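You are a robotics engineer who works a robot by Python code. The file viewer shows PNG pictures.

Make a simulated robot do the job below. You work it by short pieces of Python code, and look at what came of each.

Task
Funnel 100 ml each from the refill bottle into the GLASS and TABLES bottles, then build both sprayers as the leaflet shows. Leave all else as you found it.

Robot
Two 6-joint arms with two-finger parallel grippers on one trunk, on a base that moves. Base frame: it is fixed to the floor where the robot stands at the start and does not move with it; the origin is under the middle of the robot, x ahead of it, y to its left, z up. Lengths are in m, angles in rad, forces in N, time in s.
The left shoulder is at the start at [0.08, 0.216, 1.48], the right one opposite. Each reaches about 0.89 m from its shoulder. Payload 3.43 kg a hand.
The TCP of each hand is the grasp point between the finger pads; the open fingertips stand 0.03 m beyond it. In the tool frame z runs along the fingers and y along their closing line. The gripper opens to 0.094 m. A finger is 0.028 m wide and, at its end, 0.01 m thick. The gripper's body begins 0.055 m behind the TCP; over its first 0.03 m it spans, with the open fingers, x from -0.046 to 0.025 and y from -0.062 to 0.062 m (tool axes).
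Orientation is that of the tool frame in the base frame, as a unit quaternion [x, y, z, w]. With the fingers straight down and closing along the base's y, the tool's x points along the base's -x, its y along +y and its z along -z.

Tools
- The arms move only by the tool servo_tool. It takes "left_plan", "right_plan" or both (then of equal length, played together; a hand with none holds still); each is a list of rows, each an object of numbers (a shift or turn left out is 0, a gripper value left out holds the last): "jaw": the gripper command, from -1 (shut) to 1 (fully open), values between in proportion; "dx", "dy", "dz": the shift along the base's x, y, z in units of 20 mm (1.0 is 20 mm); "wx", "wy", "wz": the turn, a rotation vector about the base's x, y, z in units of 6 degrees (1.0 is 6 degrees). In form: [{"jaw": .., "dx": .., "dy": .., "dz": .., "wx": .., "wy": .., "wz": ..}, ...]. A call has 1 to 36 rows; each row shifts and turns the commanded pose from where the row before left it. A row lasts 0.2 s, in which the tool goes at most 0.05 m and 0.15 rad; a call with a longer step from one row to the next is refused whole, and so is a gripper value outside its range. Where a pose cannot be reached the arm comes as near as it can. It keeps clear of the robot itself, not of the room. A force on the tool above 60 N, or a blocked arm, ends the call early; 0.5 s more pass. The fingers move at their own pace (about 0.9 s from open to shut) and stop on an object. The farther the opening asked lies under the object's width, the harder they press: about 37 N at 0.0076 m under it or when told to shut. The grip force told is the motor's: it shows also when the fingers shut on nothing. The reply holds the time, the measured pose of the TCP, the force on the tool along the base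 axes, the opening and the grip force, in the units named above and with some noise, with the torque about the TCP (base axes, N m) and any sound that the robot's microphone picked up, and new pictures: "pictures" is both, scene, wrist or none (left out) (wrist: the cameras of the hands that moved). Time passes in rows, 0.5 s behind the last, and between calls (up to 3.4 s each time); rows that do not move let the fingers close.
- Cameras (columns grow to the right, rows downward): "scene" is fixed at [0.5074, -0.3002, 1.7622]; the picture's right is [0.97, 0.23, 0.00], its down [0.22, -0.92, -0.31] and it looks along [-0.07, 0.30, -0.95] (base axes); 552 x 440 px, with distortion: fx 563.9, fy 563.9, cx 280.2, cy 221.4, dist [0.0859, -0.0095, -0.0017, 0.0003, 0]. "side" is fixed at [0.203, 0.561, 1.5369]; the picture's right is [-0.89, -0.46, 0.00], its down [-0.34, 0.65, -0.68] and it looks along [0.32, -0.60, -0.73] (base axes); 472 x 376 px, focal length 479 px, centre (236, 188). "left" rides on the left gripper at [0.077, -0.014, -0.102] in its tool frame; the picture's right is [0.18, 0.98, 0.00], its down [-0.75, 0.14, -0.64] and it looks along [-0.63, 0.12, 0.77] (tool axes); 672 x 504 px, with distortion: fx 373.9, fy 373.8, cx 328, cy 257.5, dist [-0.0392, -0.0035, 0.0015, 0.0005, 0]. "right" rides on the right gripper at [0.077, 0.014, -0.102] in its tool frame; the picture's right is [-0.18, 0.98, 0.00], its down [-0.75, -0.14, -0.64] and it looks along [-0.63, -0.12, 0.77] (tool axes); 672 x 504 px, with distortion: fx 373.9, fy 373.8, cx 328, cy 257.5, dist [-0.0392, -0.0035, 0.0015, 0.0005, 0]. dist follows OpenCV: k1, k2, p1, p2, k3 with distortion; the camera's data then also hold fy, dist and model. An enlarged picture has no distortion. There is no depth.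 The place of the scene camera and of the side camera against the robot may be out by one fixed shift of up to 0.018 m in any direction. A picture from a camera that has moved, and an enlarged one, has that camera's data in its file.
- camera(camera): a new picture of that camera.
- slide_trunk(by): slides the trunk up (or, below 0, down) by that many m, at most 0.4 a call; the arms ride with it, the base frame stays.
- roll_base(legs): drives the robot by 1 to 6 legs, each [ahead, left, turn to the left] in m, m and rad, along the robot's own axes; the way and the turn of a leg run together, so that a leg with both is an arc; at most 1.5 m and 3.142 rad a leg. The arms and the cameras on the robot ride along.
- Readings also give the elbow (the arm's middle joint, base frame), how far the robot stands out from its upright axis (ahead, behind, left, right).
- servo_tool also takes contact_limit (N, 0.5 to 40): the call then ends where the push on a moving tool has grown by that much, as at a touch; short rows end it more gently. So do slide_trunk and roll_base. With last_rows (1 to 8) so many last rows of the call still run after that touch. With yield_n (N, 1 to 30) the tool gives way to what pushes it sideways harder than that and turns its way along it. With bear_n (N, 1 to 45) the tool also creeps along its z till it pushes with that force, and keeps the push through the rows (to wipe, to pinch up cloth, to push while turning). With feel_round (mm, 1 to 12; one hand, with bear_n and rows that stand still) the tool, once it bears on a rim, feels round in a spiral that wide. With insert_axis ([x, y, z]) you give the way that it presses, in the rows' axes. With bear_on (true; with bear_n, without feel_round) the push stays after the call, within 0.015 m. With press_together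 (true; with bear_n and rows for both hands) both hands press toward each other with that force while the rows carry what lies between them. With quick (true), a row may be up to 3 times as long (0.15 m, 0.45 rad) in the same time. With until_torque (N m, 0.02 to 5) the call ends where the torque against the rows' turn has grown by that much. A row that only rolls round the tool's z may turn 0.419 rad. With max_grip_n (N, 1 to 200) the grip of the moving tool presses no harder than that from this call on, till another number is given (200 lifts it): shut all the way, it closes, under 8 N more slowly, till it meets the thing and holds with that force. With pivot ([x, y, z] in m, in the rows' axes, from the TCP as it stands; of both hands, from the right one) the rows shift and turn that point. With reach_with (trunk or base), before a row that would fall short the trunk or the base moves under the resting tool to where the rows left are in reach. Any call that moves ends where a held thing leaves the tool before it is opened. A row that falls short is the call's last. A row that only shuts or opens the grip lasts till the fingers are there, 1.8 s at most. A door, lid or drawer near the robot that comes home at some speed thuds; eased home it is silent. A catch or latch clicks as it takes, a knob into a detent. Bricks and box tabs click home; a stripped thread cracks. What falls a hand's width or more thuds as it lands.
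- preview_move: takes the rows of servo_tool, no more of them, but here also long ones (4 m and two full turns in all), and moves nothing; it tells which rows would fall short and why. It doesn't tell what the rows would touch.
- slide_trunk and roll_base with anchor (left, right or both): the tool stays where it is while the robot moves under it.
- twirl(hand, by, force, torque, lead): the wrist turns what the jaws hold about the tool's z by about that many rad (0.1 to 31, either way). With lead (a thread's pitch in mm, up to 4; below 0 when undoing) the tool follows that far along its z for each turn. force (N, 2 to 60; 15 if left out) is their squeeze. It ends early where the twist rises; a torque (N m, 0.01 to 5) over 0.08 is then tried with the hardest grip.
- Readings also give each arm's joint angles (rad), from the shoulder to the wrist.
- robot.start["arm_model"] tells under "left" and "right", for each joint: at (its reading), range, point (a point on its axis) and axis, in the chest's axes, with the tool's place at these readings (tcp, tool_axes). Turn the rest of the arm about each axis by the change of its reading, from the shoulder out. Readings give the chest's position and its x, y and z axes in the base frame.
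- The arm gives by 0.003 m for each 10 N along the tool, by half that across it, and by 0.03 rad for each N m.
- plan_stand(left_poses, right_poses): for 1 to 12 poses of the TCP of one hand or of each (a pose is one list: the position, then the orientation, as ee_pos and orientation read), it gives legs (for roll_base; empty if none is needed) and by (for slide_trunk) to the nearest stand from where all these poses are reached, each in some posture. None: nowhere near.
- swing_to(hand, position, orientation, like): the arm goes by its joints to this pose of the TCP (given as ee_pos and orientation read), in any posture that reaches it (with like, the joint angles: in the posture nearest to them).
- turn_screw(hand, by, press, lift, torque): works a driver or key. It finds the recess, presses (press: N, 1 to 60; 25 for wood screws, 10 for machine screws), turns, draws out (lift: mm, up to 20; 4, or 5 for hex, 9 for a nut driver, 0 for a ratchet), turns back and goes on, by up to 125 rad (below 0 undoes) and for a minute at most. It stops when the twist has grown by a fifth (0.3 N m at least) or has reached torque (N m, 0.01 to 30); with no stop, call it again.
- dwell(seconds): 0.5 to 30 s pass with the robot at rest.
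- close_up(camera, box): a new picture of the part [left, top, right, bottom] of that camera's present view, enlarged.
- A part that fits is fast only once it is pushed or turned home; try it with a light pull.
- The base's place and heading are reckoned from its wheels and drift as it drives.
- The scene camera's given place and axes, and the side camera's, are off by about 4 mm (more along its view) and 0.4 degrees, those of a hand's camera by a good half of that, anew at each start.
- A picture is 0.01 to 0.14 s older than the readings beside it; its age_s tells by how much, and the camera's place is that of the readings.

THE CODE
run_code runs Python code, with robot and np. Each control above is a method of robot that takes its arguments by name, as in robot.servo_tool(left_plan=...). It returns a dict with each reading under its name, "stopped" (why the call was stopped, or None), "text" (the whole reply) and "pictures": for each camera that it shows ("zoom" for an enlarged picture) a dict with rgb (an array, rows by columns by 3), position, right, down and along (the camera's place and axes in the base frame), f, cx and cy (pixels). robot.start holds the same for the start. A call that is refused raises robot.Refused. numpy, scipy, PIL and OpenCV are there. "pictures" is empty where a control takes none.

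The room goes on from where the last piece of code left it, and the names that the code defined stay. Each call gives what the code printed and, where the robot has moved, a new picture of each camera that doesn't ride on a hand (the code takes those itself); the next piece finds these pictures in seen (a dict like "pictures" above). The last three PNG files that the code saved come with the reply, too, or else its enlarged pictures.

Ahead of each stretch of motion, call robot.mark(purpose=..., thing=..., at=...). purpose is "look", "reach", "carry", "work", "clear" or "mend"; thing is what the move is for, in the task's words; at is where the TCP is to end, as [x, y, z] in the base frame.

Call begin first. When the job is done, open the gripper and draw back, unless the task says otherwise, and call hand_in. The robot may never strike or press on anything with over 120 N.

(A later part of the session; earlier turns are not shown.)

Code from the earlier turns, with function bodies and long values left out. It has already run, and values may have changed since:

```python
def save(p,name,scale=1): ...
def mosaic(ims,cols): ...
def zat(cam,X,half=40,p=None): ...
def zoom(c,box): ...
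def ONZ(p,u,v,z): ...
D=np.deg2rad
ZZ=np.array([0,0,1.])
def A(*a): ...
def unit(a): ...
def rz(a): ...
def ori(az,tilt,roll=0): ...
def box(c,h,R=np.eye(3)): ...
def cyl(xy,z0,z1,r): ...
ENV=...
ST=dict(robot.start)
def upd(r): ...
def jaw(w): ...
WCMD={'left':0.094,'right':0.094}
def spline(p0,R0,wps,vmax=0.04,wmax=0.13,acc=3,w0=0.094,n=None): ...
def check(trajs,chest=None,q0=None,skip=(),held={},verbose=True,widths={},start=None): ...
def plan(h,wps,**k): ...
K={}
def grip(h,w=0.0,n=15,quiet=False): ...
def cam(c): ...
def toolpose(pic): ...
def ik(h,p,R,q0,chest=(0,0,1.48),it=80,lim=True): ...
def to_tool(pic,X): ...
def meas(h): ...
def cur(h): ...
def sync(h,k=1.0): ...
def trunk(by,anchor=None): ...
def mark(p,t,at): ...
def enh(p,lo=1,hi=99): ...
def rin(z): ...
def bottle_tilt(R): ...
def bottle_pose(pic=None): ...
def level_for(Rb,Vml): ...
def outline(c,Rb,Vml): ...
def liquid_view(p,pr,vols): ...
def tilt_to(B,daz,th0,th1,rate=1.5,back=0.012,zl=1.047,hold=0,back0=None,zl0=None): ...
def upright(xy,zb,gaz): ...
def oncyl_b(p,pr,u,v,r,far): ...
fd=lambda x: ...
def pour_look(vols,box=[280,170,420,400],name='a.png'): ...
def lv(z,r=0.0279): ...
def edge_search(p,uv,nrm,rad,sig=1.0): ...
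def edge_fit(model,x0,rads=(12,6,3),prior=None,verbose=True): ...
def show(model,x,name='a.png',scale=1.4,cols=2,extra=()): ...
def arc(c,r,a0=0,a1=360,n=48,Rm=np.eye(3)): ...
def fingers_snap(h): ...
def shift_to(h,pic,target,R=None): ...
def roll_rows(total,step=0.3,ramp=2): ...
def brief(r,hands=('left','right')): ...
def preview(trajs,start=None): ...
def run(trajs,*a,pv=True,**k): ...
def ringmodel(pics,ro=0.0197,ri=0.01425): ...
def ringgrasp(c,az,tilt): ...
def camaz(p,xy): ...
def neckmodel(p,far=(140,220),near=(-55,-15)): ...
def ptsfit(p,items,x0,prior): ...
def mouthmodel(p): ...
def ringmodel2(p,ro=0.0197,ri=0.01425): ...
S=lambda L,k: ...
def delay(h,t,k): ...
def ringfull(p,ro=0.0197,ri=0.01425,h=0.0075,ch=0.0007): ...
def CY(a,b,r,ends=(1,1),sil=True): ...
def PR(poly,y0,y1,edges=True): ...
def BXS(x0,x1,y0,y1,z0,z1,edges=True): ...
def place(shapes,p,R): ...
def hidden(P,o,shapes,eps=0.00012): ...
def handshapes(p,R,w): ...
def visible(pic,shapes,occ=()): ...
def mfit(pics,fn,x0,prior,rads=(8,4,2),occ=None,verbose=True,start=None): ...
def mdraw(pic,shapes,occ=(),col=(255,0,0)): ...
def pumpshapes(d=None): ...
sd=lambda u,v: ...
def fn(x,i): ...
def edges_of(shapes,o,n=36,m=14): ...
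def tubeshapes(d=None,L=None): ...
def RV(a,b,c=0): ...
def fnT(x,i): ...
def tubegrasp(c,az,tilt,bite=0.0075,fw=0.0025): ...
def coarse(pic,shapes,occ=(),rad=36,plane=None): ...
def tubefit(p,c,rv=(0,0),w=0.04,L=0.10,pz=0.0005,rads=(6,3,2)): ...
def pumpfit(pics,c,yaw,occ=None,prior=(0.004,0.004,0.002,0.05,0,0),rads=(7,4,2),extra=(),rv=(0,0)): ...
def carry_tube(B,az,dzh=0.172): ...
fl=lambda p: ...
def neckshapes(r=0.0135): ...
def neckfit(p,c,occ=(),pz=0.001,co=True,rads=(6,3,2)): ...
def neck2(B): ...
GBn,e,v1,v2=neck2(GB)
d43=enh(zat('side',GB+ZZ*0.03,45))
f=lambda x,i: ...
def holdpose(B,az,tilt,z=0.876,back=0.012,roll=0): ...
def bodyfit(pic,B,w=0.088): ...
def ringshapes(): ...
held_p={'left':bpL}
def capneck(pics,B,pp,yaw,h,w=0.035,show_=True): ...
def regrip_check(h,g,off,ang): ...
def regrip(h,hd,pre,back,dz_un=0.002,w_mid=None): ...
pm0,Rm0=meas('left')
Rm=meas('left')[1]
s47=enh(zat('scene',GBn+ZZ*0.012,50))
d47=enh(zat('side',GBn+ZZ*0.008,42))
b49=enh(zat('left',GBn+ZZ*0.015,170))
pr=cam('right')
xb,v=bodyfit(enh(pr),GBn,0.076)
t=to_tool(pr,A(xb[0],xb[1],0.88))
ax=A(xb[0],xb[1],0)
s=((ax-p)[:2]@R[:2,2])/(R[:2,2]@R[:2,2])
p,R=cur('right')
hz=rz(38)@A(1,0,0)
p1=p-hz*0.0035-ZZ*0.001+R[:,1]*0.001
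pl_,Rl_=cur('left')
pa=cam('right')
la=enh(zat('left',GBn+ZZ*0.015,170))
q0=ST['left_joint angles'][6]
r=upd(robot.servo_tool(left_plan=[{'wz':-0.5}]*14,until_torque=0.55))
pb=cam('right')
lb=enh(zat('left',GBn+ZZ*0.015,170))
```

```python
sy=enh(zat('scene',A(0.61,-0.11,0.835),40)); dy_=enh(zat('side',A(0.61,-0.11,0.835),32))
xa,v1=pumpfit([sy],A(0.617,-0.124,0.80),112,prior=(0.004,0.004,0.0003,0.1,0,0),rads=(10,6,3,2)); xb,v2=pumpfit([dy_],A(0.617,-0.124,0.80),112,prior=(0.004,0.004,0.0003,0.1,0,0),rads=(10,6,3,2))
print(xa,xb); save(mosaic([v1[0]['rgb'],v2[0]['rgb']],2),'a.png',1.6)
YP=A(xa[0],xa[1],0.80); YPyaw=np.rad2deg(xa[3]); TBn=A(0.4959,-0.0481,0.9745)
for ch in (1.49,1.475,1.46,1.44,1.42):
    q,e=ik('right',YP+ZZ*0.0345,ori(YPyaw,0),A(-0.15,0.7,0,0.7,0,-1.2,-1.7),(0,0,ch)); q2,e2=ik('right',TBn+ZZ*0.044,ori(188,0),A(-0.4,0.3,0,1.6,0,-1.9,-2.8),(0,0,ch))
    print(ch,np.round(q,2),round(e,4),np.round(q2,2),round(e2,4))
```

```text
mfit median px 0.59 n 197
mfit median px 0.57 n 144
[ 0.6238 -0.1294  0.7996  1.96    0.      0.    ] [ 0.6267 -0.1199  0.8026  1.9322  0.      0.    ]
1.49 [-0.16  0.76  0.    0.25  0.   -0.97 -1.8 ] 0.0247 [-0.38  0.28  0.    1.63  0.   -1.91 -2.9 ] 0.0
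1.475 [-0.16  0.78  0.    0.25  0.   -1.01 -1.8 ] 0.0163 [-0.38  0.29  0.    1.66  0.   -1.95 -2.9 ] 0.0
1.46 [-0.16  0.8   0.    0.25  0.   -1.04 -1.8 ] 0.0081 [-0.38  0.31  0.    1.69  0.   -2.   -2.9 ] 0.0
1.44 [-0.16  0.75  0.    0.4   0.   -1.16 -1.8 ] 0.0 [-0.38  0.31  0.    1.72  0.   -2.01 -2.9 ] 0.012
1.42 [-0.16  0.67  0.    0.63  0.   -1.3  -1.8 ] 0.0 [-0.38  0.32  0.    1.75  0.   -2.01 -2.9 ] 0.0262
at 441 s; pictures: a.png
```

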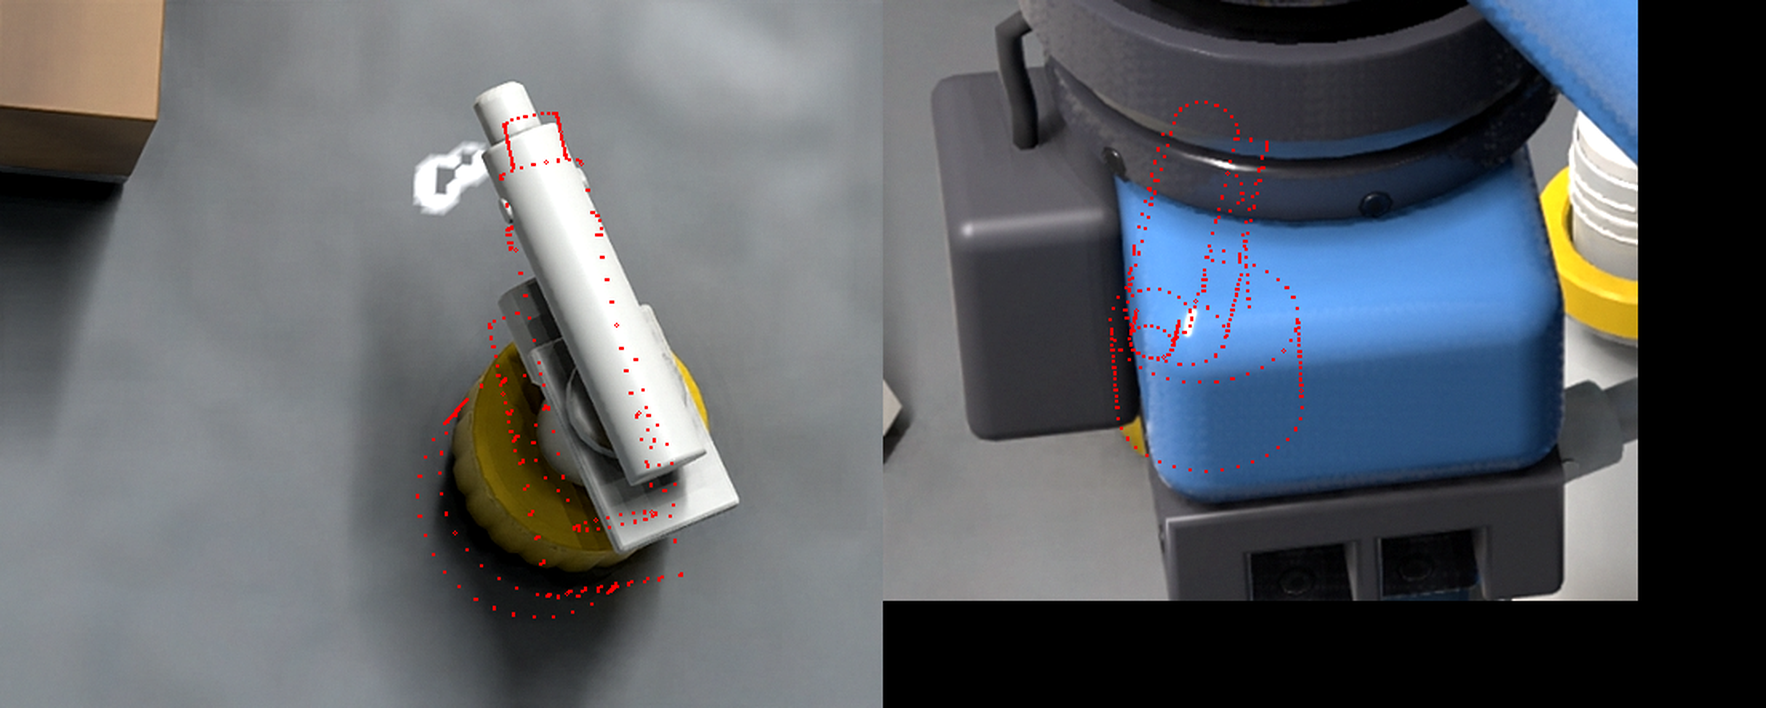

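```python
a=ONZ(sy,668/1.6,470/1.6,0.8595); b=ONZ(sy,521/1.6,141/1.6,0.8595); yw=np.rad2deg(np.arctan2(*(b-a)[1::-1])); c=a+unit(b-a)*0.012; c[2]=0.8; print(c,yw,np.linalg.norm(b-a))
xa,v1=pumpfit([sy,d43],c,yw,prior=(0.004,0.004,0.0003,0.1,0,0),rads=(10,6,3,2)); print(xa)
YP=A(xa[0],xa[1],0.80); YPyaw=np.rad2deg(xa[3]); print(YP,YPyaw)
save(mosaic([v['rgb'] for v in v1],2),'a.png',1.6)
for ch in (1.44,1.42,1.40):
    q,e=ik('right',YP+ZZ*0.0345,ori(YPyaw,0),A(-0.15,0.7,0,0.7,0,-1.2,-1.7),(0,0,ch)); print(ch,np.round(q,2),round(e,4))
```

```text
[ 0.6274 -0.1216  0.8   ] 124.66655777597782 0.05166029260167188
mfit median px 0.51 n 539
[ 0.6275 -0.1214  0.7998  2.1853  0.      0.    ]
[ 0.6275 -0.1214  0.8   ] 125.20813986509275
1.44 [-0.17  0.83  0.    0.25  0.   -1.08 -2.02] 0.0011
1.42 [-0.17  0.71  0.    0.57  0.   -1.27 -2.02] 0.0
1.4 [-0.17  0.66  0.    0.72  0.   -1.38 -2.02] 0.0
at 441 s; pictures: a.png
```

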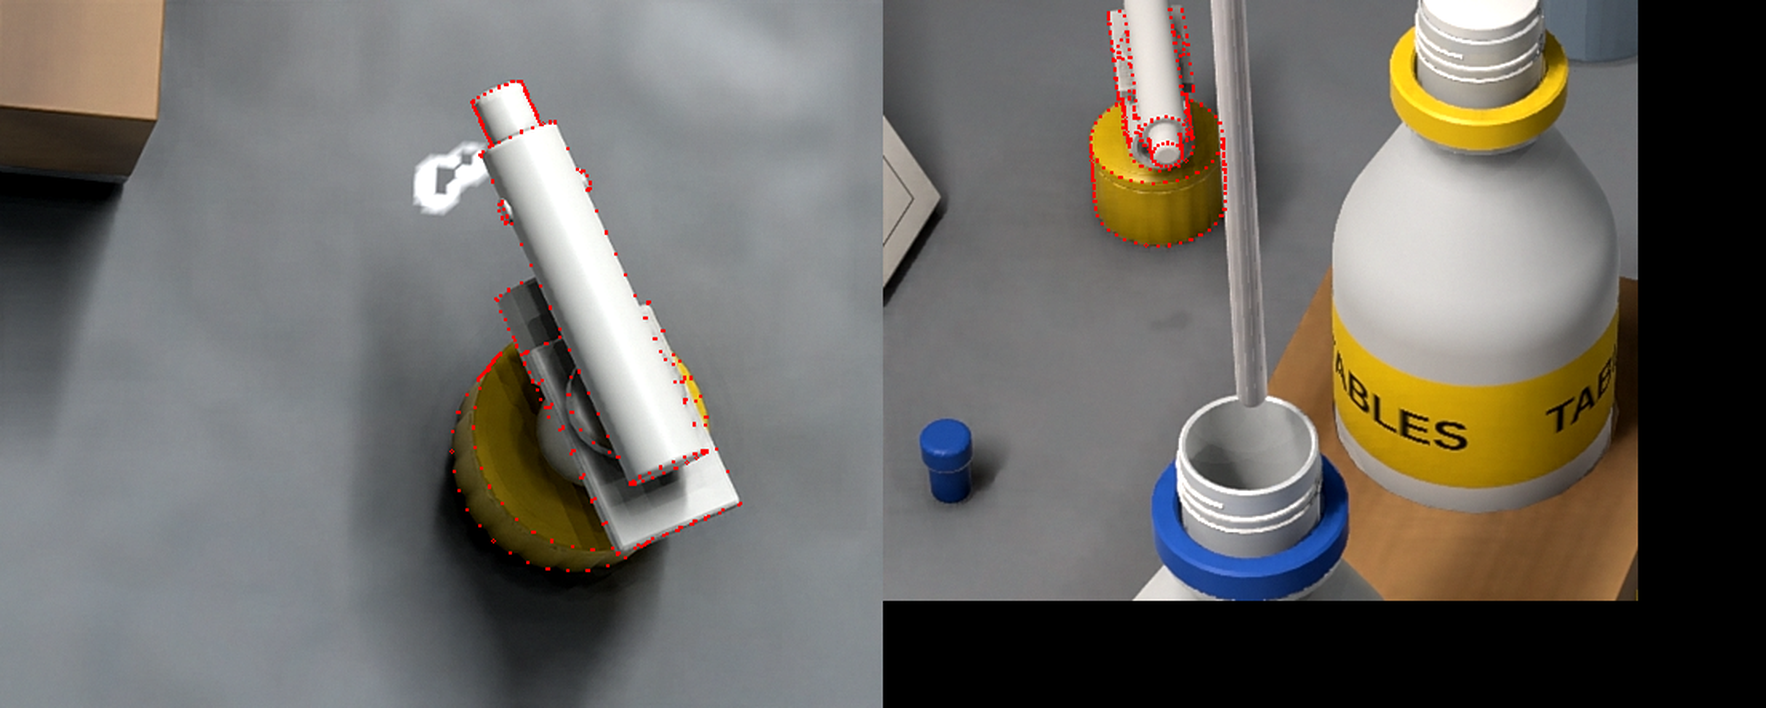

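```python
def pumpenv(name,c,yaw):
    ENV[name]=cyl(c[:2],c[2],c[2]+0.023,0.018); ENV[name+'2']=box(A(*c)+rz(yaw)@A(0.014,0,0.0595),(0.034,0.0065,0.0065),rz(yaw)); ENV[name+'3']=box(A(*c)+rz(yaw)@A(0.001,0,0.037),(0.021,0.01,0.014),rz(yaw))
pumpenv('ypump',YP,YPyaw); pumpenv('bpump',A(GBn[0],GBn[1],0.9587),218)
pm,Rm=meas('left'); azL=np.rad2deg(np.arctan2(Rm[1,0],Rm[0,0]))+180; print('left az',azL)
p,R=cur('right'); RY=ori(YPyaw,0); pY=YP+ZZ*0.0345
tR=spline(p,R,[(p-R[:,2]*0.05,R,0.088),(A(0.415,0.0,0.985),ori(40,42),0.07),(A(0.46,-0.07,1.04),ori(40,24,-20),0.05),(A(0.565,-0.115,1.025),ori(40,8,-55),0.048),(pY+ZZ*0.135,RY,0.048)],w0=0.088,wmax=0.14)
R1=ori(azL-17,0); p1=cur('left')[0]; hd=rz(218)@A(1,0,0)
pHL,RHL=holdpose(TBn,-33,60,z=0.880,back=0.022)
tL=spline(p1,R1,[(p1+hd*0.04+ZZ*0.002,R1,0.056),(p1+hd*0.085-ZZ*0.004,ori(azL-22,6),0.06),(A(0.405,0.012,0.955),ori(-15,32),0.088),(pHL-RHL[:,2]*0.055,RHL,0.088),(pHL,RHL,0.088)],w0=0.056,wmax=0.14,vmax=0.035)
tr={'right':tR,'left':[(p1,R1,0.056)]*9+tL}
print(len(tR),len(tL))
check(tr,skip=('table',),start={'left':(p1,R1,0.056)})
for i in (5,8,10,12,14): print(i,np.round(tR[min(i,len(tR)-1)][0],3),np.round(tr['left'][i][0],3))
```

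```text
left az 36.72490259686265
18 16
rows 25 {'right': {'err': 0.0, 'dq': 0.25, 'marg': 0.24, 'err_i': 24, 'dq_i': 3, 'j': (5, 12)}, 'left': {'err': 0.0, 'dq': 0.29, 'marg': 0.12, 'err_i': 24, 'dq_i': 0, 'j': (5, 10)}} armarm (0.0139, 'leftcam', 'rightmotor', 4)
  near: [('l', 'bpump', 0.0067, 'finger', 10), ('l', 'Gfl', 0.0081, 'finger', 9), ('l', 'Gneck', 0.01, 'finger', 10), ('r', 'Gbody', 0.0101, 'finger', 0), ('l', 'Tbody', 0.0102, 'finger', 23), ('l', 'bpump3', 0.0119, 'finger', 0), ('l', 'Gbody', 0.0141, 'finger', 22)]
  q: {'right': array([-0.17,  0.61,  0.  ,  0.95,  0.  , -1.56, -2.01]), 'left': array([-0.56, -0.09,  0.  ,  1.34,  0.07, -0.2 , -0.08])}
5 [ 0.425 -0.031  1.015] [0.476 0.09  0.994]
8 [ 0.477 -0.082  1.039] [0.476 0.09  0.994]
10 [ 0.522 -0.103  1.034] [0.451 0.07  0.996]
12 [ 0.565 -0.115  1.025] [0.409 0.035 0.988]
14 [ 0.599 -0.12   1.004] [0.406 0.024 0.976]
at 441 s; pictures: none, as the robot has not moved
```

```python
p,R=cur('right')
tR=spline(p,R,[(p-R[:,2]*0.04-hz*0.02,R,0.088),(A(0.405,-0.02,0.945),ori(36,48),0.07),(A(0.435,-0.085,1.02),ori(36,28,-15),0.05),(A(0.555,-0.118,1.03),ori(40,8,-50),0.048),(pY+ZZ*0.135,RY,0.048)],w0=0.088,wmax=0.14)
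tr={'right':tR,'left':[(p1,R1,0.056)]*9+tL}
check(tr,skip=('table',),start={'left':(p1,R1,0.056)}); check({'right':tR},skip=('table',),start={'left':(p1,R1,0.056)})
print(preview(tr))
```

```text
rows 25 {'right': {'err': 0.0, 'dq': 0.27, 'marg': 0.21, 'err_i': 24, 'dq_i': 5, 'j': (5, 13)}, 'left': {'err': 0.0, 'dq': 0.29, 'marg': 0.12, 'err_i': 24, 'dq_i': 0, 'j': (5, 10)}} armarm (0.0287, 'leftfinger', 'rightmotor', 0)
  near: [('l', 'bpump', 0.0067, 'finger', 10), ('l', 'Gfl', 0.0081, 'finger', 9), ('r', 'Gbody', 0.0092, 'finger', 0), ('l', 'Gneck', 0.01, 'finger', 10), ('l', 'Tbody', 0.0102, 'finger', 23), ('l', 'bpump3', 0.0119, 'finger', 0), ('r', 'Tbody', 0.0136, 'finger', 3)]
  q: {'right': array([-0.17,  0.61,  0.  ,  0.95,  0.  , -1.56, -2.01]), 'left': array([-0.56, -0.09,  0.  ,  1.34,  0.07, -0.2 , -0.08])}
rows 19 {'right': {'err': 0.0, 'dq': 0.27, 'marg': 0.21, 'err_i': 18, 'dq_i': 5, 'j': (5, 13)}} armarm (0.0287, 'leftfinger', 'rightmotor', 0)
  near: [('r', 'Gbody', 0.0092, 'finger', 0), ('r', 'Tbody', 0.0136, 'finger', 3), ('r', 'rack', 0.0155, 'finger', 0), ('r', 'Tsh', 0.0163, 'finger', 4), ('r', 'Gsh', 0.0177, 'finger', 0), ('r', 'Tfl', 0.0184, 'finger', 4), ('r', 'Tneck', 0.023, 'finger', 5)]
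  q: {'right': array([-0.17,  0.61,  0.  ,  0.95,  0.  , -1.56, -2.01])}
every row is in reach
at 441 s; pictures: scene, side
```

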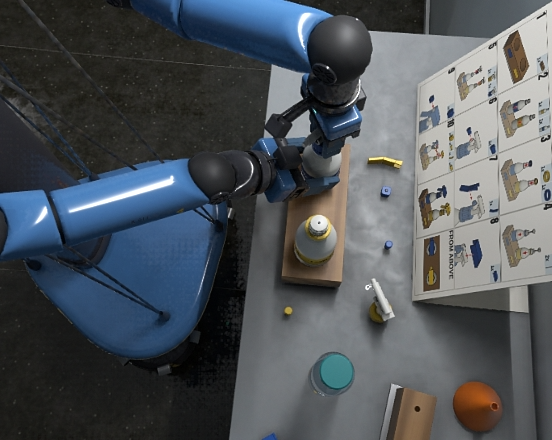

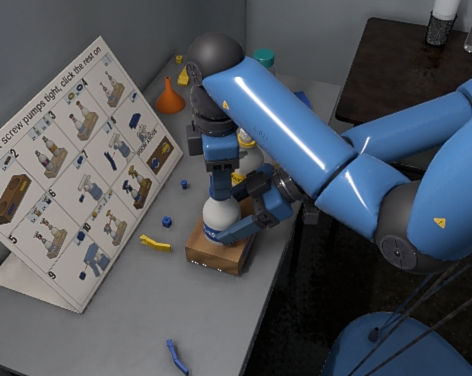

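```python
mark('work','blue pump',cur('left')[0])
r=upd(robot.servo_tool(right_plan=[{'jaw':jaw(0.088)}])); WCMD['right']=0.088
r=upd(robot.servo_tool(left_plan=roll_rows(D(-17),0.12),until_torque=0.3)); brief(r); sync('left'); sync('right',0.6)
if not r['stopped']:
    p,R=cur('right'); p1,R1=cur('left')
    tR=spline(p,R,[(p-R[:,2]*0.04-hz*0.02,R,0.088),(A(0.402,-0.02,0.945),ori(36,48),0.07),(A(0.435,-0.085,1.02),ori(36,28,-15),0.05),(A(0.555,-0.118,1.03),ori(40,8,-50),0.048),(pY+ZZ*0.135,RY,0.048)],w0=0.088,wmax=0.14,vmax=0.036)
    tL=spline(p1,R1,[(p1+hd*0.04+ZZ*0.002,R1,0.056),(p1+hd*0.085-ZZ*0.004,ori(azL-22,6),0.06),(A(0.405,0.012,0.955),ori(-15,32),0.088),(pHL-RHL[:,2]*0.055,RHL,0.088),(pHL,RHL,0.088)],w0=0.056,wmax=0.14,vmax=0.033)
    tr={'right':tR,'left':[(p1,R1,0.056)]*9+tL}
    mark('reach','yellow pump and TABLES bottle',pY)
    r=run(tr)
```

```text
t=443.2 stopped=None chest=1.492
 left p=[0.4782, 0.0904, 0.9937] q=[-0.3   0.18  0.    1.68  0.   -1.86  0.65] w=0.0344 g=37.2 F=[-1.4, -1.1, 1.7] T=[-0.02, 0.18, -0.03]
 right p=[0.4642, 0.0801, 0.8877] q=[-0.66 -0.04  0.    1.32 -0.07 -0.28  0.08] w=0.0877 g=0.0 F=[0.0, 0.9, -0.1] T=[-0.03, -0.01, 0.03]
t=448.7 stopped=None chest=1.492
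 right p=[0.6275, -0.1206, 0.97] q=[-0.17  0.61  0.    0.94  0.   -1.55 -2.02] w=0.0483 g=0.1 F=[-0.2, 0.1, 0.0] T=[0.02, 0.03, 0.0]
 left p=[0.4797, -0.0369, 0.8915] q=[-0.56 -0.09  0.    1.34  0.05 -0.21 -0.06] w=0.0884 g=0.2 F=[0.2, 0.0, 0.0] T=[0.03, 0.02, -0.02]
  off(mm,deg) right [0.  0.8 0.5] [ 0.   -0.   -0.13]
  off(mm,deg) left [-0.2  0.8  0.5] [ 0.02 -0.09  0.15]
at 449 s; pictures: scene, side
```

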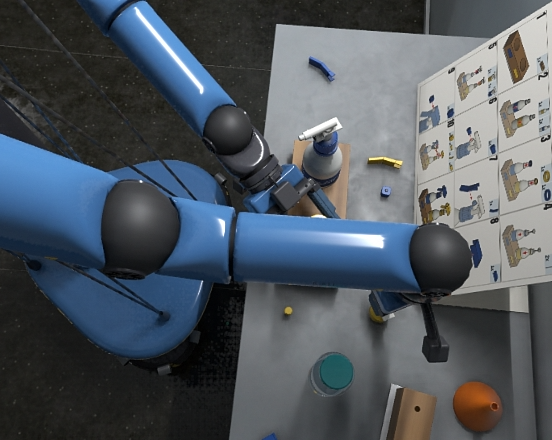

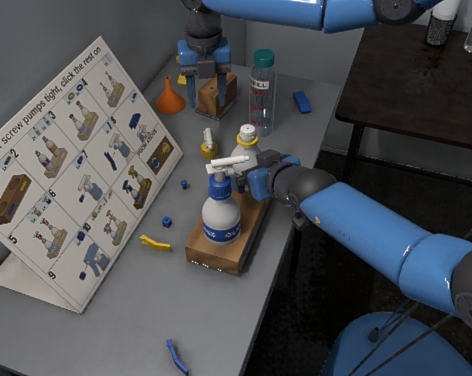

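```python
def pump2(c,yaw,half=(45,42),extra=(),rv=True,cams=('scene','side')):
    pics=[enh(zat(cm,A(*c)+ZZ*0.035,hf)) for cm,hf in zip(cams,half)]; n=len(pics)
    def f(x,i): return place(pumpshapes()+list(extra),x[:3]+x[6+3*i:9+3*i],RV(x[4],x[5])@rz(np.rad2deg(x[3])))
    x0=np.r_[c,D(yaw),0,0,np.zeros(3*n)]; st=x0.copy()
    for i,p in enumerate(pics): st[6+3*i:9+3*i]=coarse(p,f(x0,i),rad=24)
    x=mfit(pics,f,x0,np.r_[.004,.004,.002,.1,.02*rv,.02*rv,[0.0006]*3*n],rads=(9,6,3,2),start=st)
    print('pump',np.round(x[:3],4),'yaw',round(np.rad2deg(x[3]),2),'tilt',np.round(np.rad2deg(x[4:6]),2),'offs',np.round(x[6:]*1000,1))
    return x,[mdraw(p,f(x,i)) for i,p in enumerate(pics)]
xB,vs=pump2(A(GBn[0],GBn[1],0.9587),218)
save(mosaic([v['rgb'] for v in vs],2),'a.png',1.75)
ch=A(0,0,1.422); p,R=cur('right')
check({'right':spline(p-ZZ*0.07,R,[(pY,RY)],w0=0.048,vmax=0.02)},chest=ch,skip=('table',),start={'right':(p-ZZ*0.07,R,0.048)})
K['r50_pist']=zat('right',A(0.6207,-0.005,0.808),56)
```

```text
mfit median px 0.47 n 512
pump [0.4771 0.0892 0.9588] yaw 220.85 tilt [ 0.05 -0.07] offs [-0.3 -0.3 -0.   0.3  0.2  0. ]
rows 6 {'right': {'err': 0.0, 'dq': 0.1, 'marg': 0.3, 'err_i': 5, 'dq_i': 3, 'j': (3, 5)}} armarm (0.0897, 'leftfinger', 'rightmotor', 5)
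  near: [('r', 'ypump', 0.006, 'finger', 3), ('r', 'ypump3', 0.0139, 'finger', 2), ('r', 'ypump2', 0.0174, 'finger', 0), ('r', 'leaflet', 0.0232, 'finger', 5)]
  q: {'right': array([-0.17,  0.71,  0.  ,  0.55,  0.  , -1.26, -2.02])}
at 449 s; pictures: a.png
```

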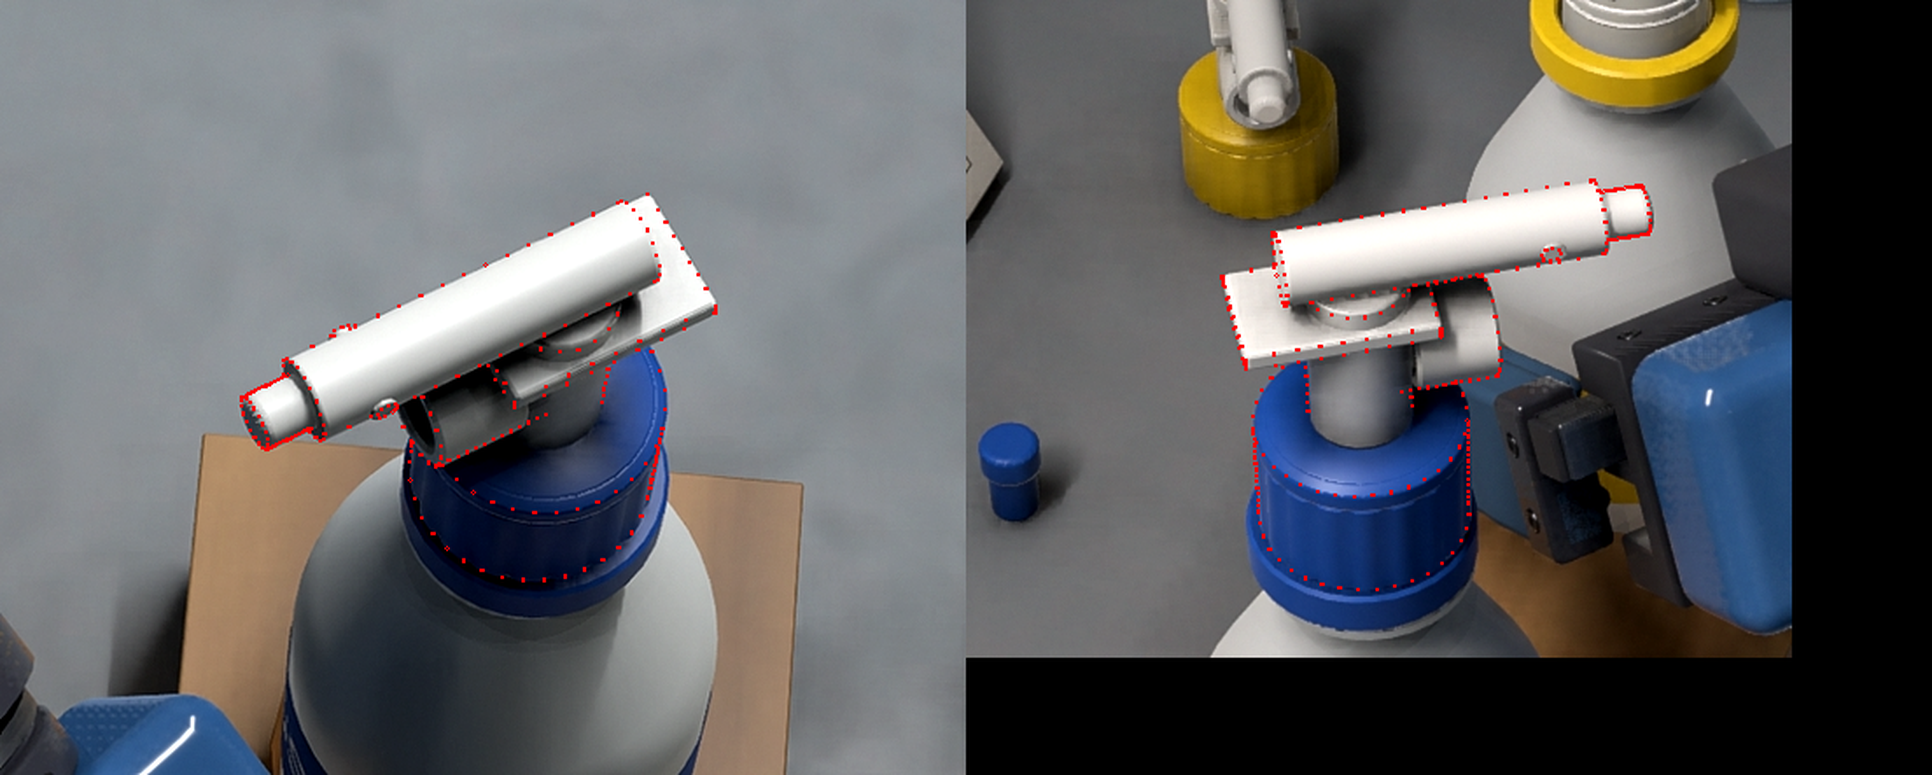

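```python
pumpenv('bpump',xB[:3],np.rad2deg(xB[3]))
mark('reach','yellow pump',pY)
r=trunk(-0.07,anchor='left')
b51=enh(zat('right',YP+ZZ*0.035,110)); p,R=toolpose(b51)
xp,v=pumpfit([b51],YP,YPyaw,occ=[handshapes(p,R,0.048)]); tY=to_tool(b51,xp[:3]); print(np.round(xp[:3],4),np.rad2deg(xp[3]),np.round(tY,4),np.rad2deg(np.arctan2(R[1,0],R[0,0]))+180)
save(v[0],'a.png',1.3)
```

```text
t=450.3 stopped=None chest=1.424
 left p=[0.48, -0.0361, 0.8933] q=[-0.56 -0.15  0.    1.63  0.03 -0.44 -0.03] w=0.0884 g=0.1 F=[-0.2, -0.1, -1.6] T=[0.0, -0.03, -0.05]
 right p=[0.627, -0.1228, 0.9006] q=[-0.17  0.61  0.    0.94  0.   -1.55 -2.02] w=0.0483 g=0.2 F=[-0.2, -0.3, -0.2] T=[-0.01, 0.0, 0.03]
  off left [0.1 1.4 2.1]
  off right [-0.5 -1.6 -0.7]
mfit median px 0.49 n 192
[ 0.6296 -0.1216  0.8009] 124.66745251270801 [-0.0004 -0.0025  0.1002] 124.97575167344115
at 450 s; pictures: scene, side, a.png
```

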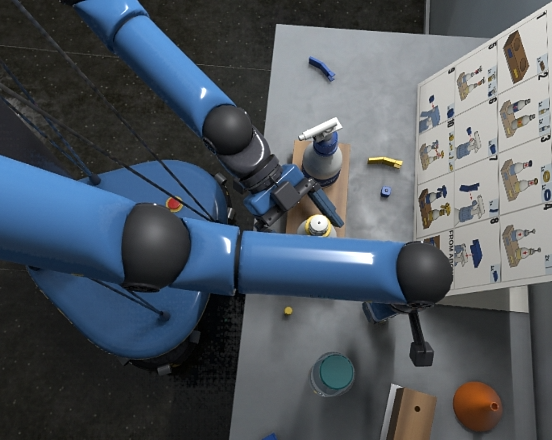

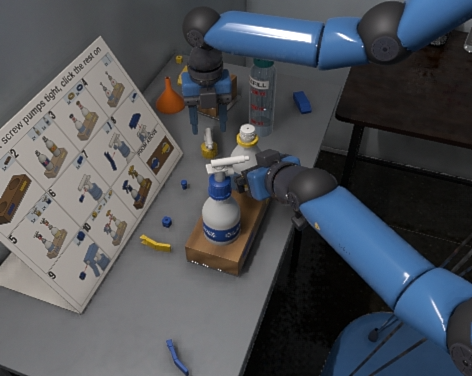

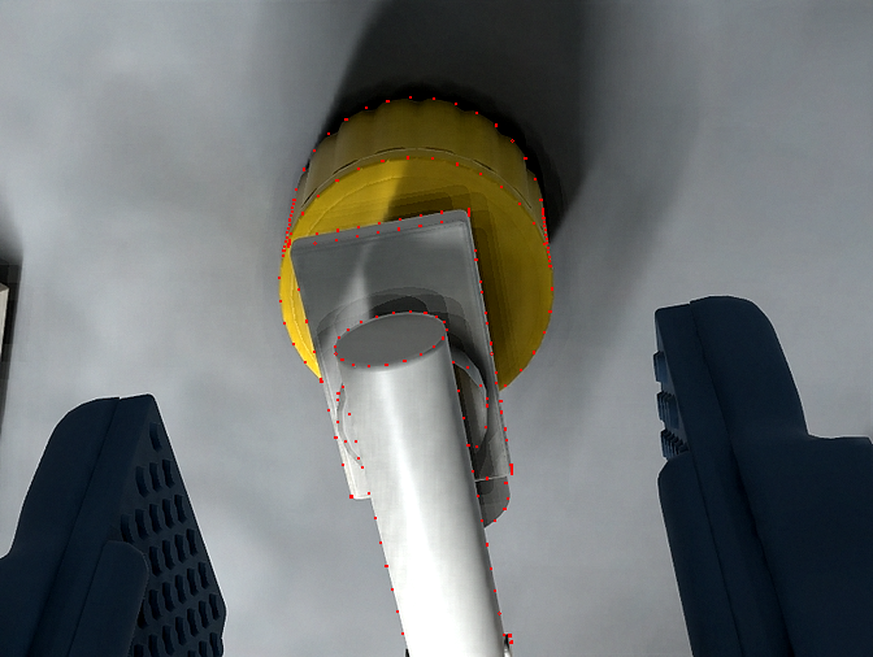

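```python
p,R=cur('right'); tgt=p+R@A(-0.0004,-0.0014,0.066)
t=plan('right',[(tgt,R,0.048)],vmax=0.02,acc=2)
r=run({'right':t+[t[-1]]},quiet=False)
b52=enh(zat('right',YP+ZZ*0.03,150)); p,R=toolpose(b52)
xp,v=pumpfit([b52],p+R@A(0,-0.0008,0.0342),YPyaw,occ=[handshapes(p,R,0.048)]); tY=to_tool(b52,xp[:3]); print(np.round(tY,4))
p,R=cur('right'); d=R@A(tY[0]-0.0002,tY[1]+0.0008,0)
if np.linalg.norm(d)<0.0006: d=d*0
r=run({'right':[(p+d,R,0.0)]*6},max_grip_n=200,free=False)
b52=enh(zat('right',YP+ZZ*0.03,150)); p,R=toolpose(b52)
xp,v=pumpfit([b52],p+R@A(0,-0.0008,0.0342),YPyaw,occ=[handshapes(p,R,0.034)],prior=(0.004,0.004,0.002,0.05,0.02,0.02)); ypR=to_tool(b52,xp[:3]); print(np.round(ypR,4),np.rad2deg(xp[3:]))
save(v[0],'a.png',1.3)
```

```text
t=451.6 stopped=None chest=1.422
 right p=[0.6283, -0.1219, 0.8342] q=[-0.17  0.72  0.    0.54  0.   -1.25 -2.01] w=0.0483 g=0.1 F=[0.9, -0.7, 1.0] T=[0.01, 0.02, 0.02]
  off(mm,deg) right [ 0.2 -1.1 -0.7] [ 0.   -0.   -0.05]
mfit median px 0.50 n 166
[-0.     -0.0007  0.0341]
t=453.6 stopped=None chest=1.422
 right p=[0.6284, -0.122, 0.8342] q=[-0.17  0.72  0.    0.53  0.   -1.25 -2.02] w=0.0344 g=36.8 F=[-0.4, 0.4, -0.5] mean=[0.17, 0.08, 0.1] T=[0.0, -0.01, 0.0]
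  off(mm,deg) right [ 0.2 -0.8 -0.5] [ 0.   -0.    0.38]
mfit median px 0.50 n 141
[-0.0001 -0.0009  0.0336] [124.4263  -0.2007  -0.1347]
at 454 s; pictures: scene, side, a.png
```

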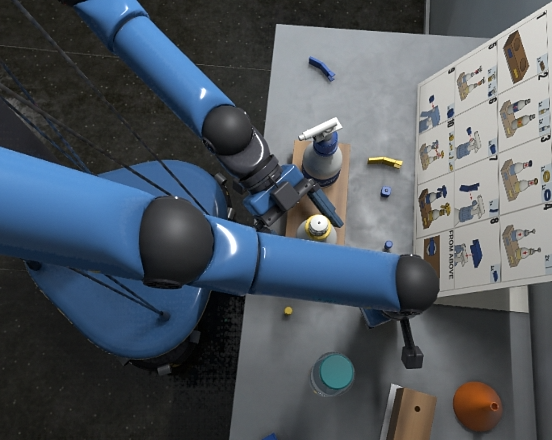

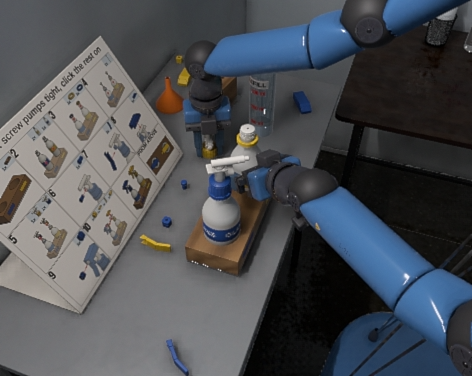

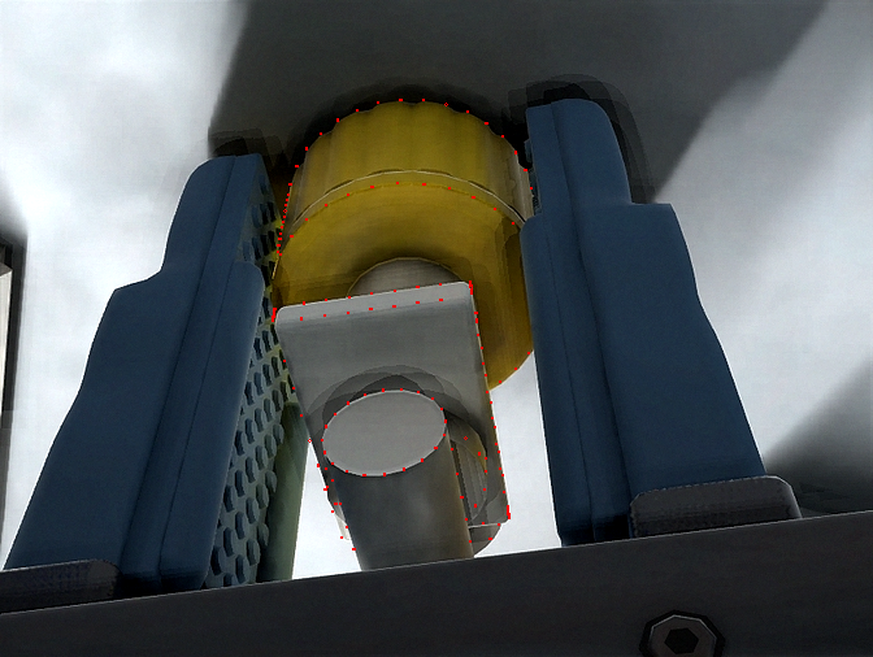

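```python
for k in('ypump','ypump2','ypump3'): ENV.pop(k,None)
held_p['right']=ypR
hov=TBn+ZZ*(0.0105+0.0336); mark('carry','yellow pump',hov)
r=trunk(0.075,anchor='left')
pl=cam('left'); xb,v=bodyfit(enh(pl),TBn); t=to_tool(pl,A(xb[0],xb[1],0.88)); print(xb,t)
pL_,RL_=cur('left'); dyl=np.clip(t[1]+0.0004,-0.003,0.003)
p,R=cur('right'); RS=ori(188,0)
tR=plan('right',[(p+A(-0.005,0,0.04),rz(8)@R),(A(0.575,-0.09,1.015),rz(30)@R),(hov+A(0.012,-0.007,0.012),ori(182,0)),(hov+ZZ*0.006,RS),(hov,RS)],vmax=0.035)
tR+=[tR[-1]]*2
heldY=np.array([ypR+A(x,y,-z) for x,y,z in [(0.018,0,0),(-0.018,0,0),(0,0.018,0),(0,-0.018,0),(-0.048,0,0.055),(-0.048,0,0.065)]])
tr={'right':tR,'left':[(pL_+RL_[:,1]*dyl,RL_,0.072)]*3+[(pL_+RL_[:,1]*dyl,RL_,0.0)]*4}
check(tr,widths={'right':0.035,'left':0.066},held={'right':heldY},skip=('table','Tbody')); print(preview(tr)); save(v,'a.png',1)
```

```text
t=455.4 stopped=None chest=1.497
 left p=[0.4804, -0.0383, 0.8909] q=[-0.56 -0.08  0.    1.32  0.05 -0.19 -0.06] w=0.0884 g=0.0 F=[0.6, -0.2, -0.4] T=[0.03, 0.0, 0.02]
 right p=[0.6279, -0.1221, 0.907] q=[-0.17  0.72  0.    0.53  0.   -1.25 -2.02] w=0.0344 g=37.1 F=[0.2, -1.0, -0.4] T=[0.04, -0.03, -0.02]
  off left [ 0.5 -1.5 -1.3]
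  off right [-0.3 -0.9 -2.4]
mfit median px 0.25 n 28
[ 0.4952 -0.0495  0.033 ] [0.0003 0.0012 0.0225]
rows 13 {'right': {'err': 0.0, 'dq': 0.19, 'marg': 0.09, 'err_i': 12, 'dq_i': 2, 'j': (5, 8)}, 'left': {'err': 0.0, 'dq': 0.06, 'marg': 1.07, 'err_i': 12, 'dq_i': 0, 'j': (3, 12)}} armarm (0.0333, 'leftmotor', 'rightfinger', 10)
  near: [('l', 'Tsh', 0.0048, 'finger', 0), ('r', 'Tneck', 0.0063, 'held', 10), ('l', 'rack', 0.0159, 'finger', 0), ('l', 'Tneck', 0.0161, 'finger', 0), ('l', 'Gbody', 0.0163, 'body', 0), ('r', 'Tfl', 0.027, 'held', 10), ('r', 'Tsh', 0.05, 'held', 10)]
  q: {'right': array([-0.38,  0.28,  0.  ,  1.61,  0.  , -1.89, -2.9 ]), 'left': array([-0.55, -0.08,  0.  ,  1.32,  0.1 , -0.19, -0.11])}
every row is in reach
at 455 s; pictures: scene, side, a.png
```

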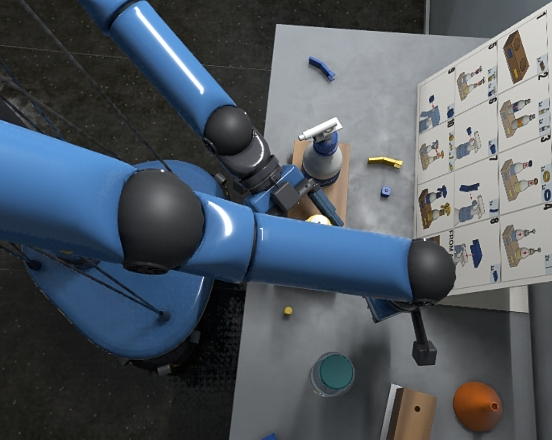

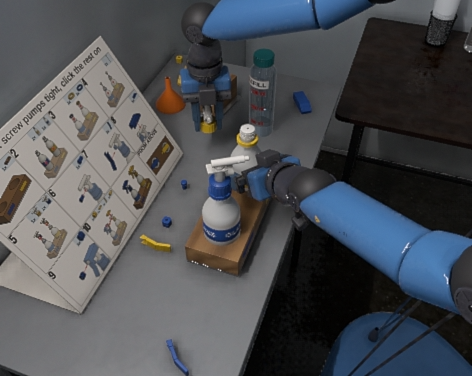

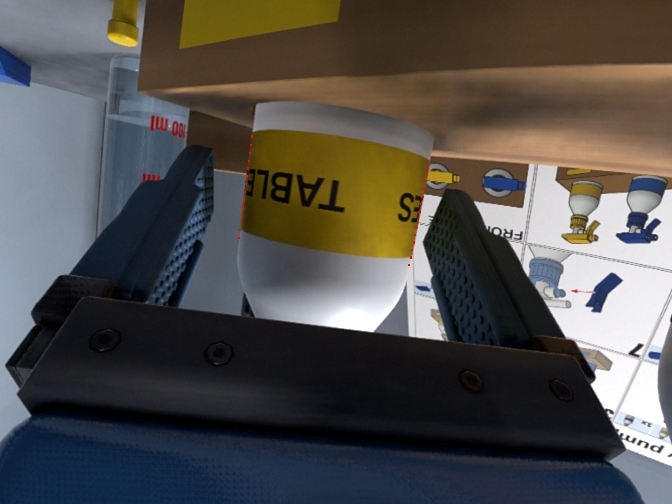

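```python
K['l53_ypist']=zoom('left',[80,0,170,68])
r=run(tr,max_grip_n=200)
s54=enh(zat('scene',TBn+ZZ*0.012,40)); d54=enh(zat('side',TBn+ZZ*0.008,32)); b54=enh(zat('right',TBn+ZZ*0.012,130))
pm,Rm=meas('right'); yw=np.rad2deg(np.arctan2(Rm[1,0],Rm[0,0]))+180
x,vs=capneck([s54,d54,b54],TBn,pm+Rm@ypR,yw,'right')
save(mosaic([v['rgb'] for v in vs[:2]],2),'a.png',1.75); save(vs[2],'b.png',1.6)
```

```text
t=458.2 stopped=None chest=1.497
 right p=[0.4962, -0.0472, 1.0202] q=[-0.39  0.28  0.    1.61  0.   -1.89 -2.89] w=0.0344 g=36.7 F=[-0.2, -0.3, -0.2] mean=[0.42, 0.07, -0.58] T=[0.01, -0.02, 0.0]
 left p=[0.481, -0.0366, 0.8924] q=[-0.55 -0.08  0.    1.32  0.1  -0.19 -0.11] w=0.0650 g=36.8 F=[-0.1, 0.5, 0.0] mean=[-0.09, 0.26, 0.12] T=[0.01, 0.02, -0.03]
  off(mm,deg) right [0.3 0.9 1.6] [ 0.01 -0.11 -0.09]
  off(mm,deg) left [-0.1 -0.4  0.8] [-0.12  0.06  0.05]
mfit median px 0.53 n 524
cap [ 0.4953 -0.0472  0.9861] neck-cap [  1.34  -1.39 -11.5 ] ring-cap [ 1.04 -0.23] yaw 187.58370091955723 offs [-1.3 -0.9 -0.1 -0.1 -0.3 -0.5  1.5  1.   0.8]
at 458 s; pictures: scene, side, a.png, b.png
```

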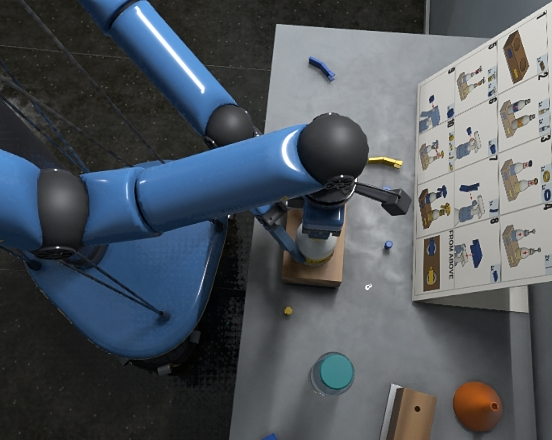

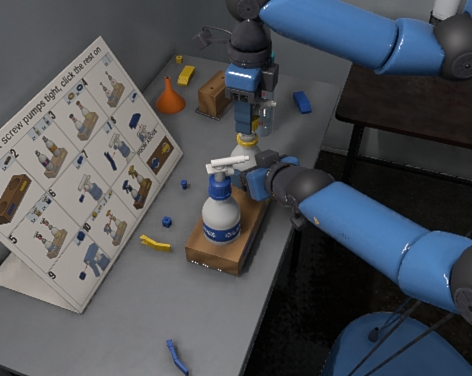

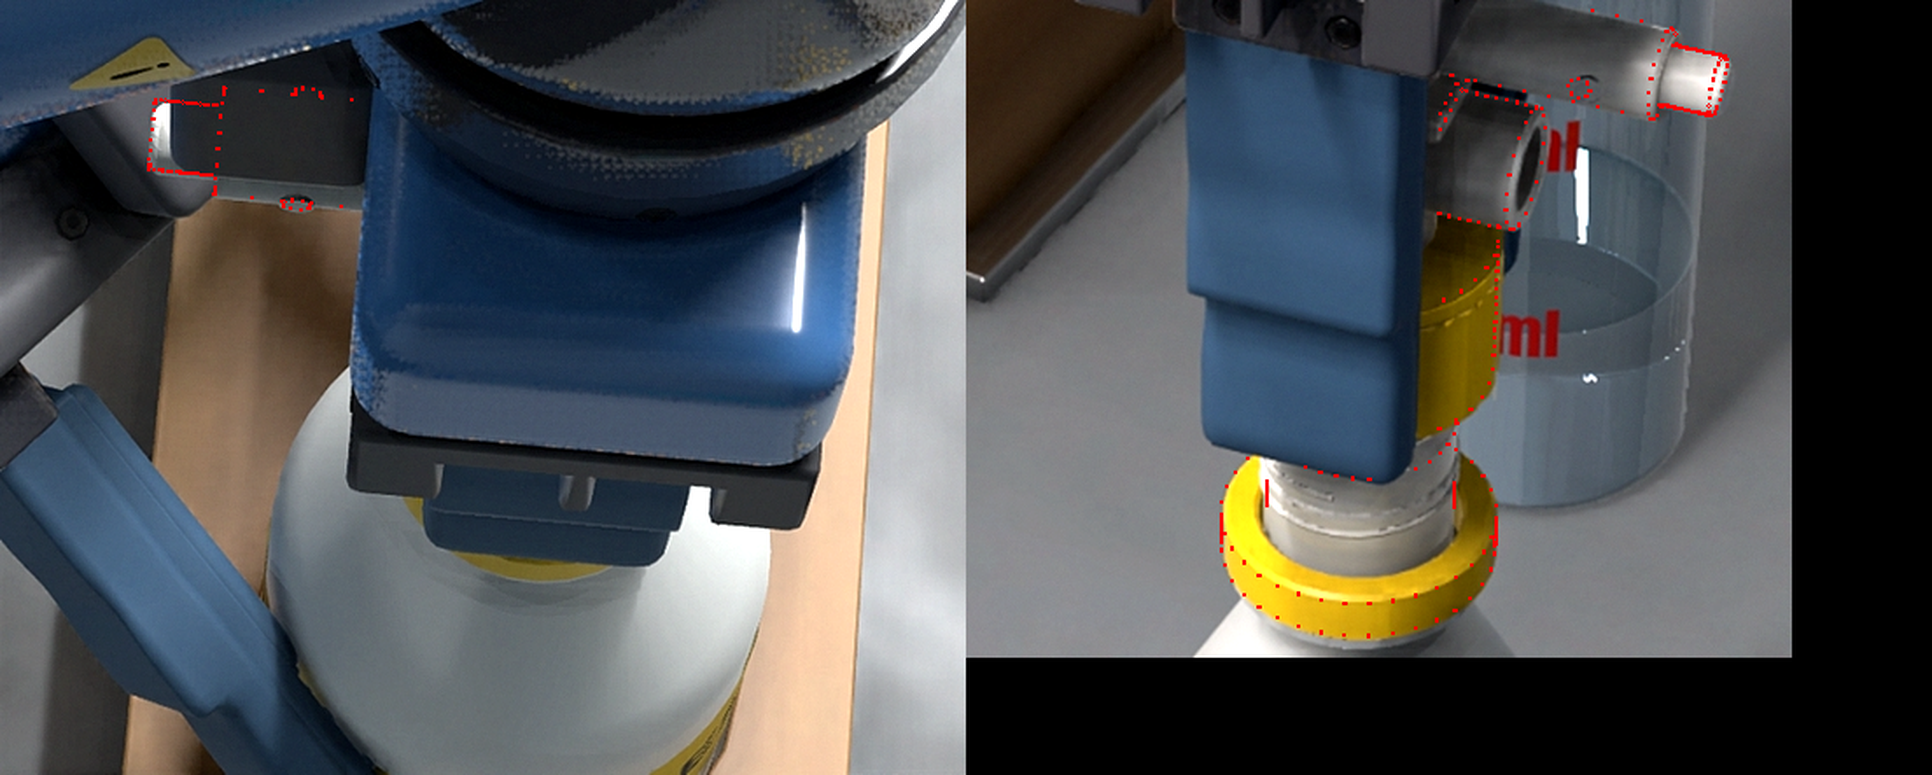

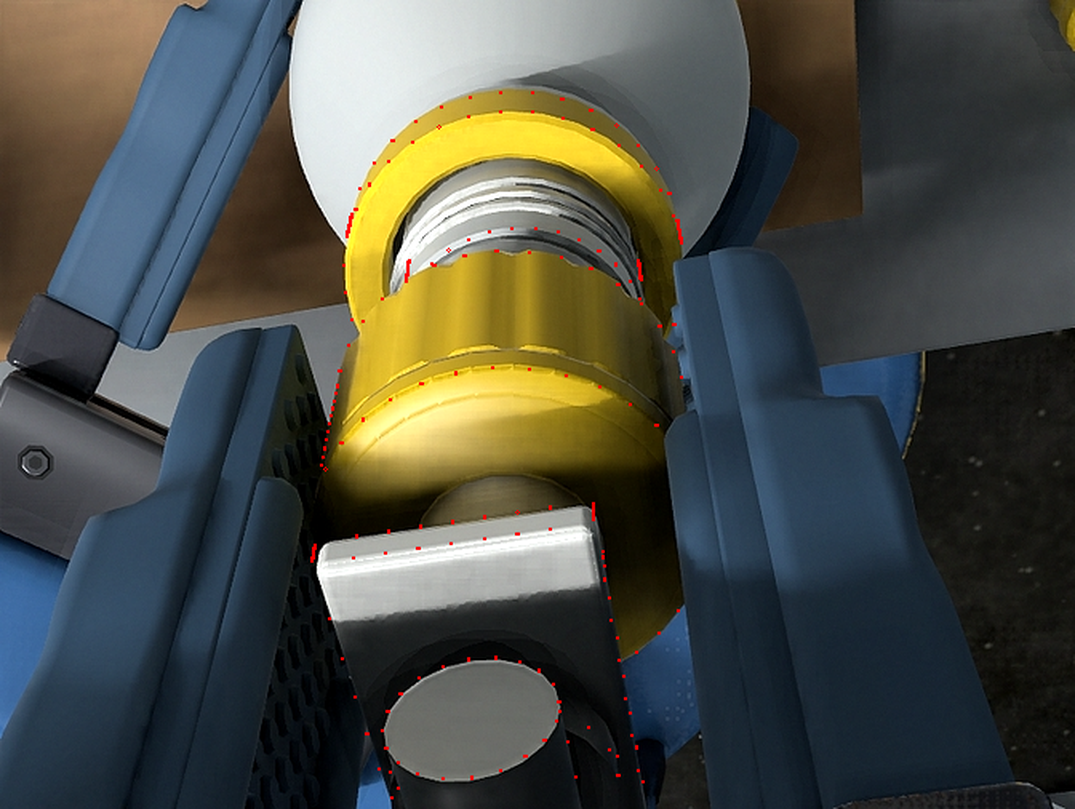

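```python
p,R=cur('right'); p1=p+A(0.0009,-0.0006,0); pm0=meas('right')[0]
mark('carry','yellow pump',p1-ZZ*0.023)
r=run({'right':[(p1-ZZ*z,R,0) for z in (0.001,0.003,0.006,0.009,0.012,0.015,0.018,0.021,0.024,0.027,0.030)]},jaws=False,contact_limit=5)
print('went',np.round((meas('right')[0]-pm0)*1000,1))
d54=enh(zat('side',TBn+ZZ*0.008,32)); b54=enh(zat('right',TBn+ZZ*0.005,130))
pm,Rm=meas('right'); x,vs=capneck([d54,b54],TBn,pm+Rm@ypR,yw,'right')
save(mosaic([v['rgb'] for v in vs],2),'a.png',1.45)
```

```text
t=460.0 stopped=stopped in row 7 (right hand): the force on the tool changed by as much as was asked; the commanded pose now lies on the row's line, as far along as the tool got chest=1.497
 right p=[0.4968, -0.0467, 1.0093] q=[-0.38  0.27  0.    1.59  0.   -1.86 -2.9 ] w=0.0344 g=37.3 F=[-0.1, 0.0, 0.8] T=[0.03, -0.03, -0.02]
 stopped in row 7 (right hand): the force on the tool changed by as much as was asked; the commanded pose now lies on the row's line, as far along as the tool got
  off(mm,deg) right [-0.1  1.7 20.2] [ 0.01 -0.08 -0.06]
went [  0.6   0.5 -10.9]
mfit median px 0.52 n 342
cap [ 0.4965 -0.0475  0.9762] neck-cap [-3.03 -2.19 -1.62] ring-cap [-2.9  -2.84] yaw 187.34426567999947 offs [-1.9 -1.1 -0.8  0.7 -0.2  1.3]
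at 460 s; pictures: scene, side, a.png
```

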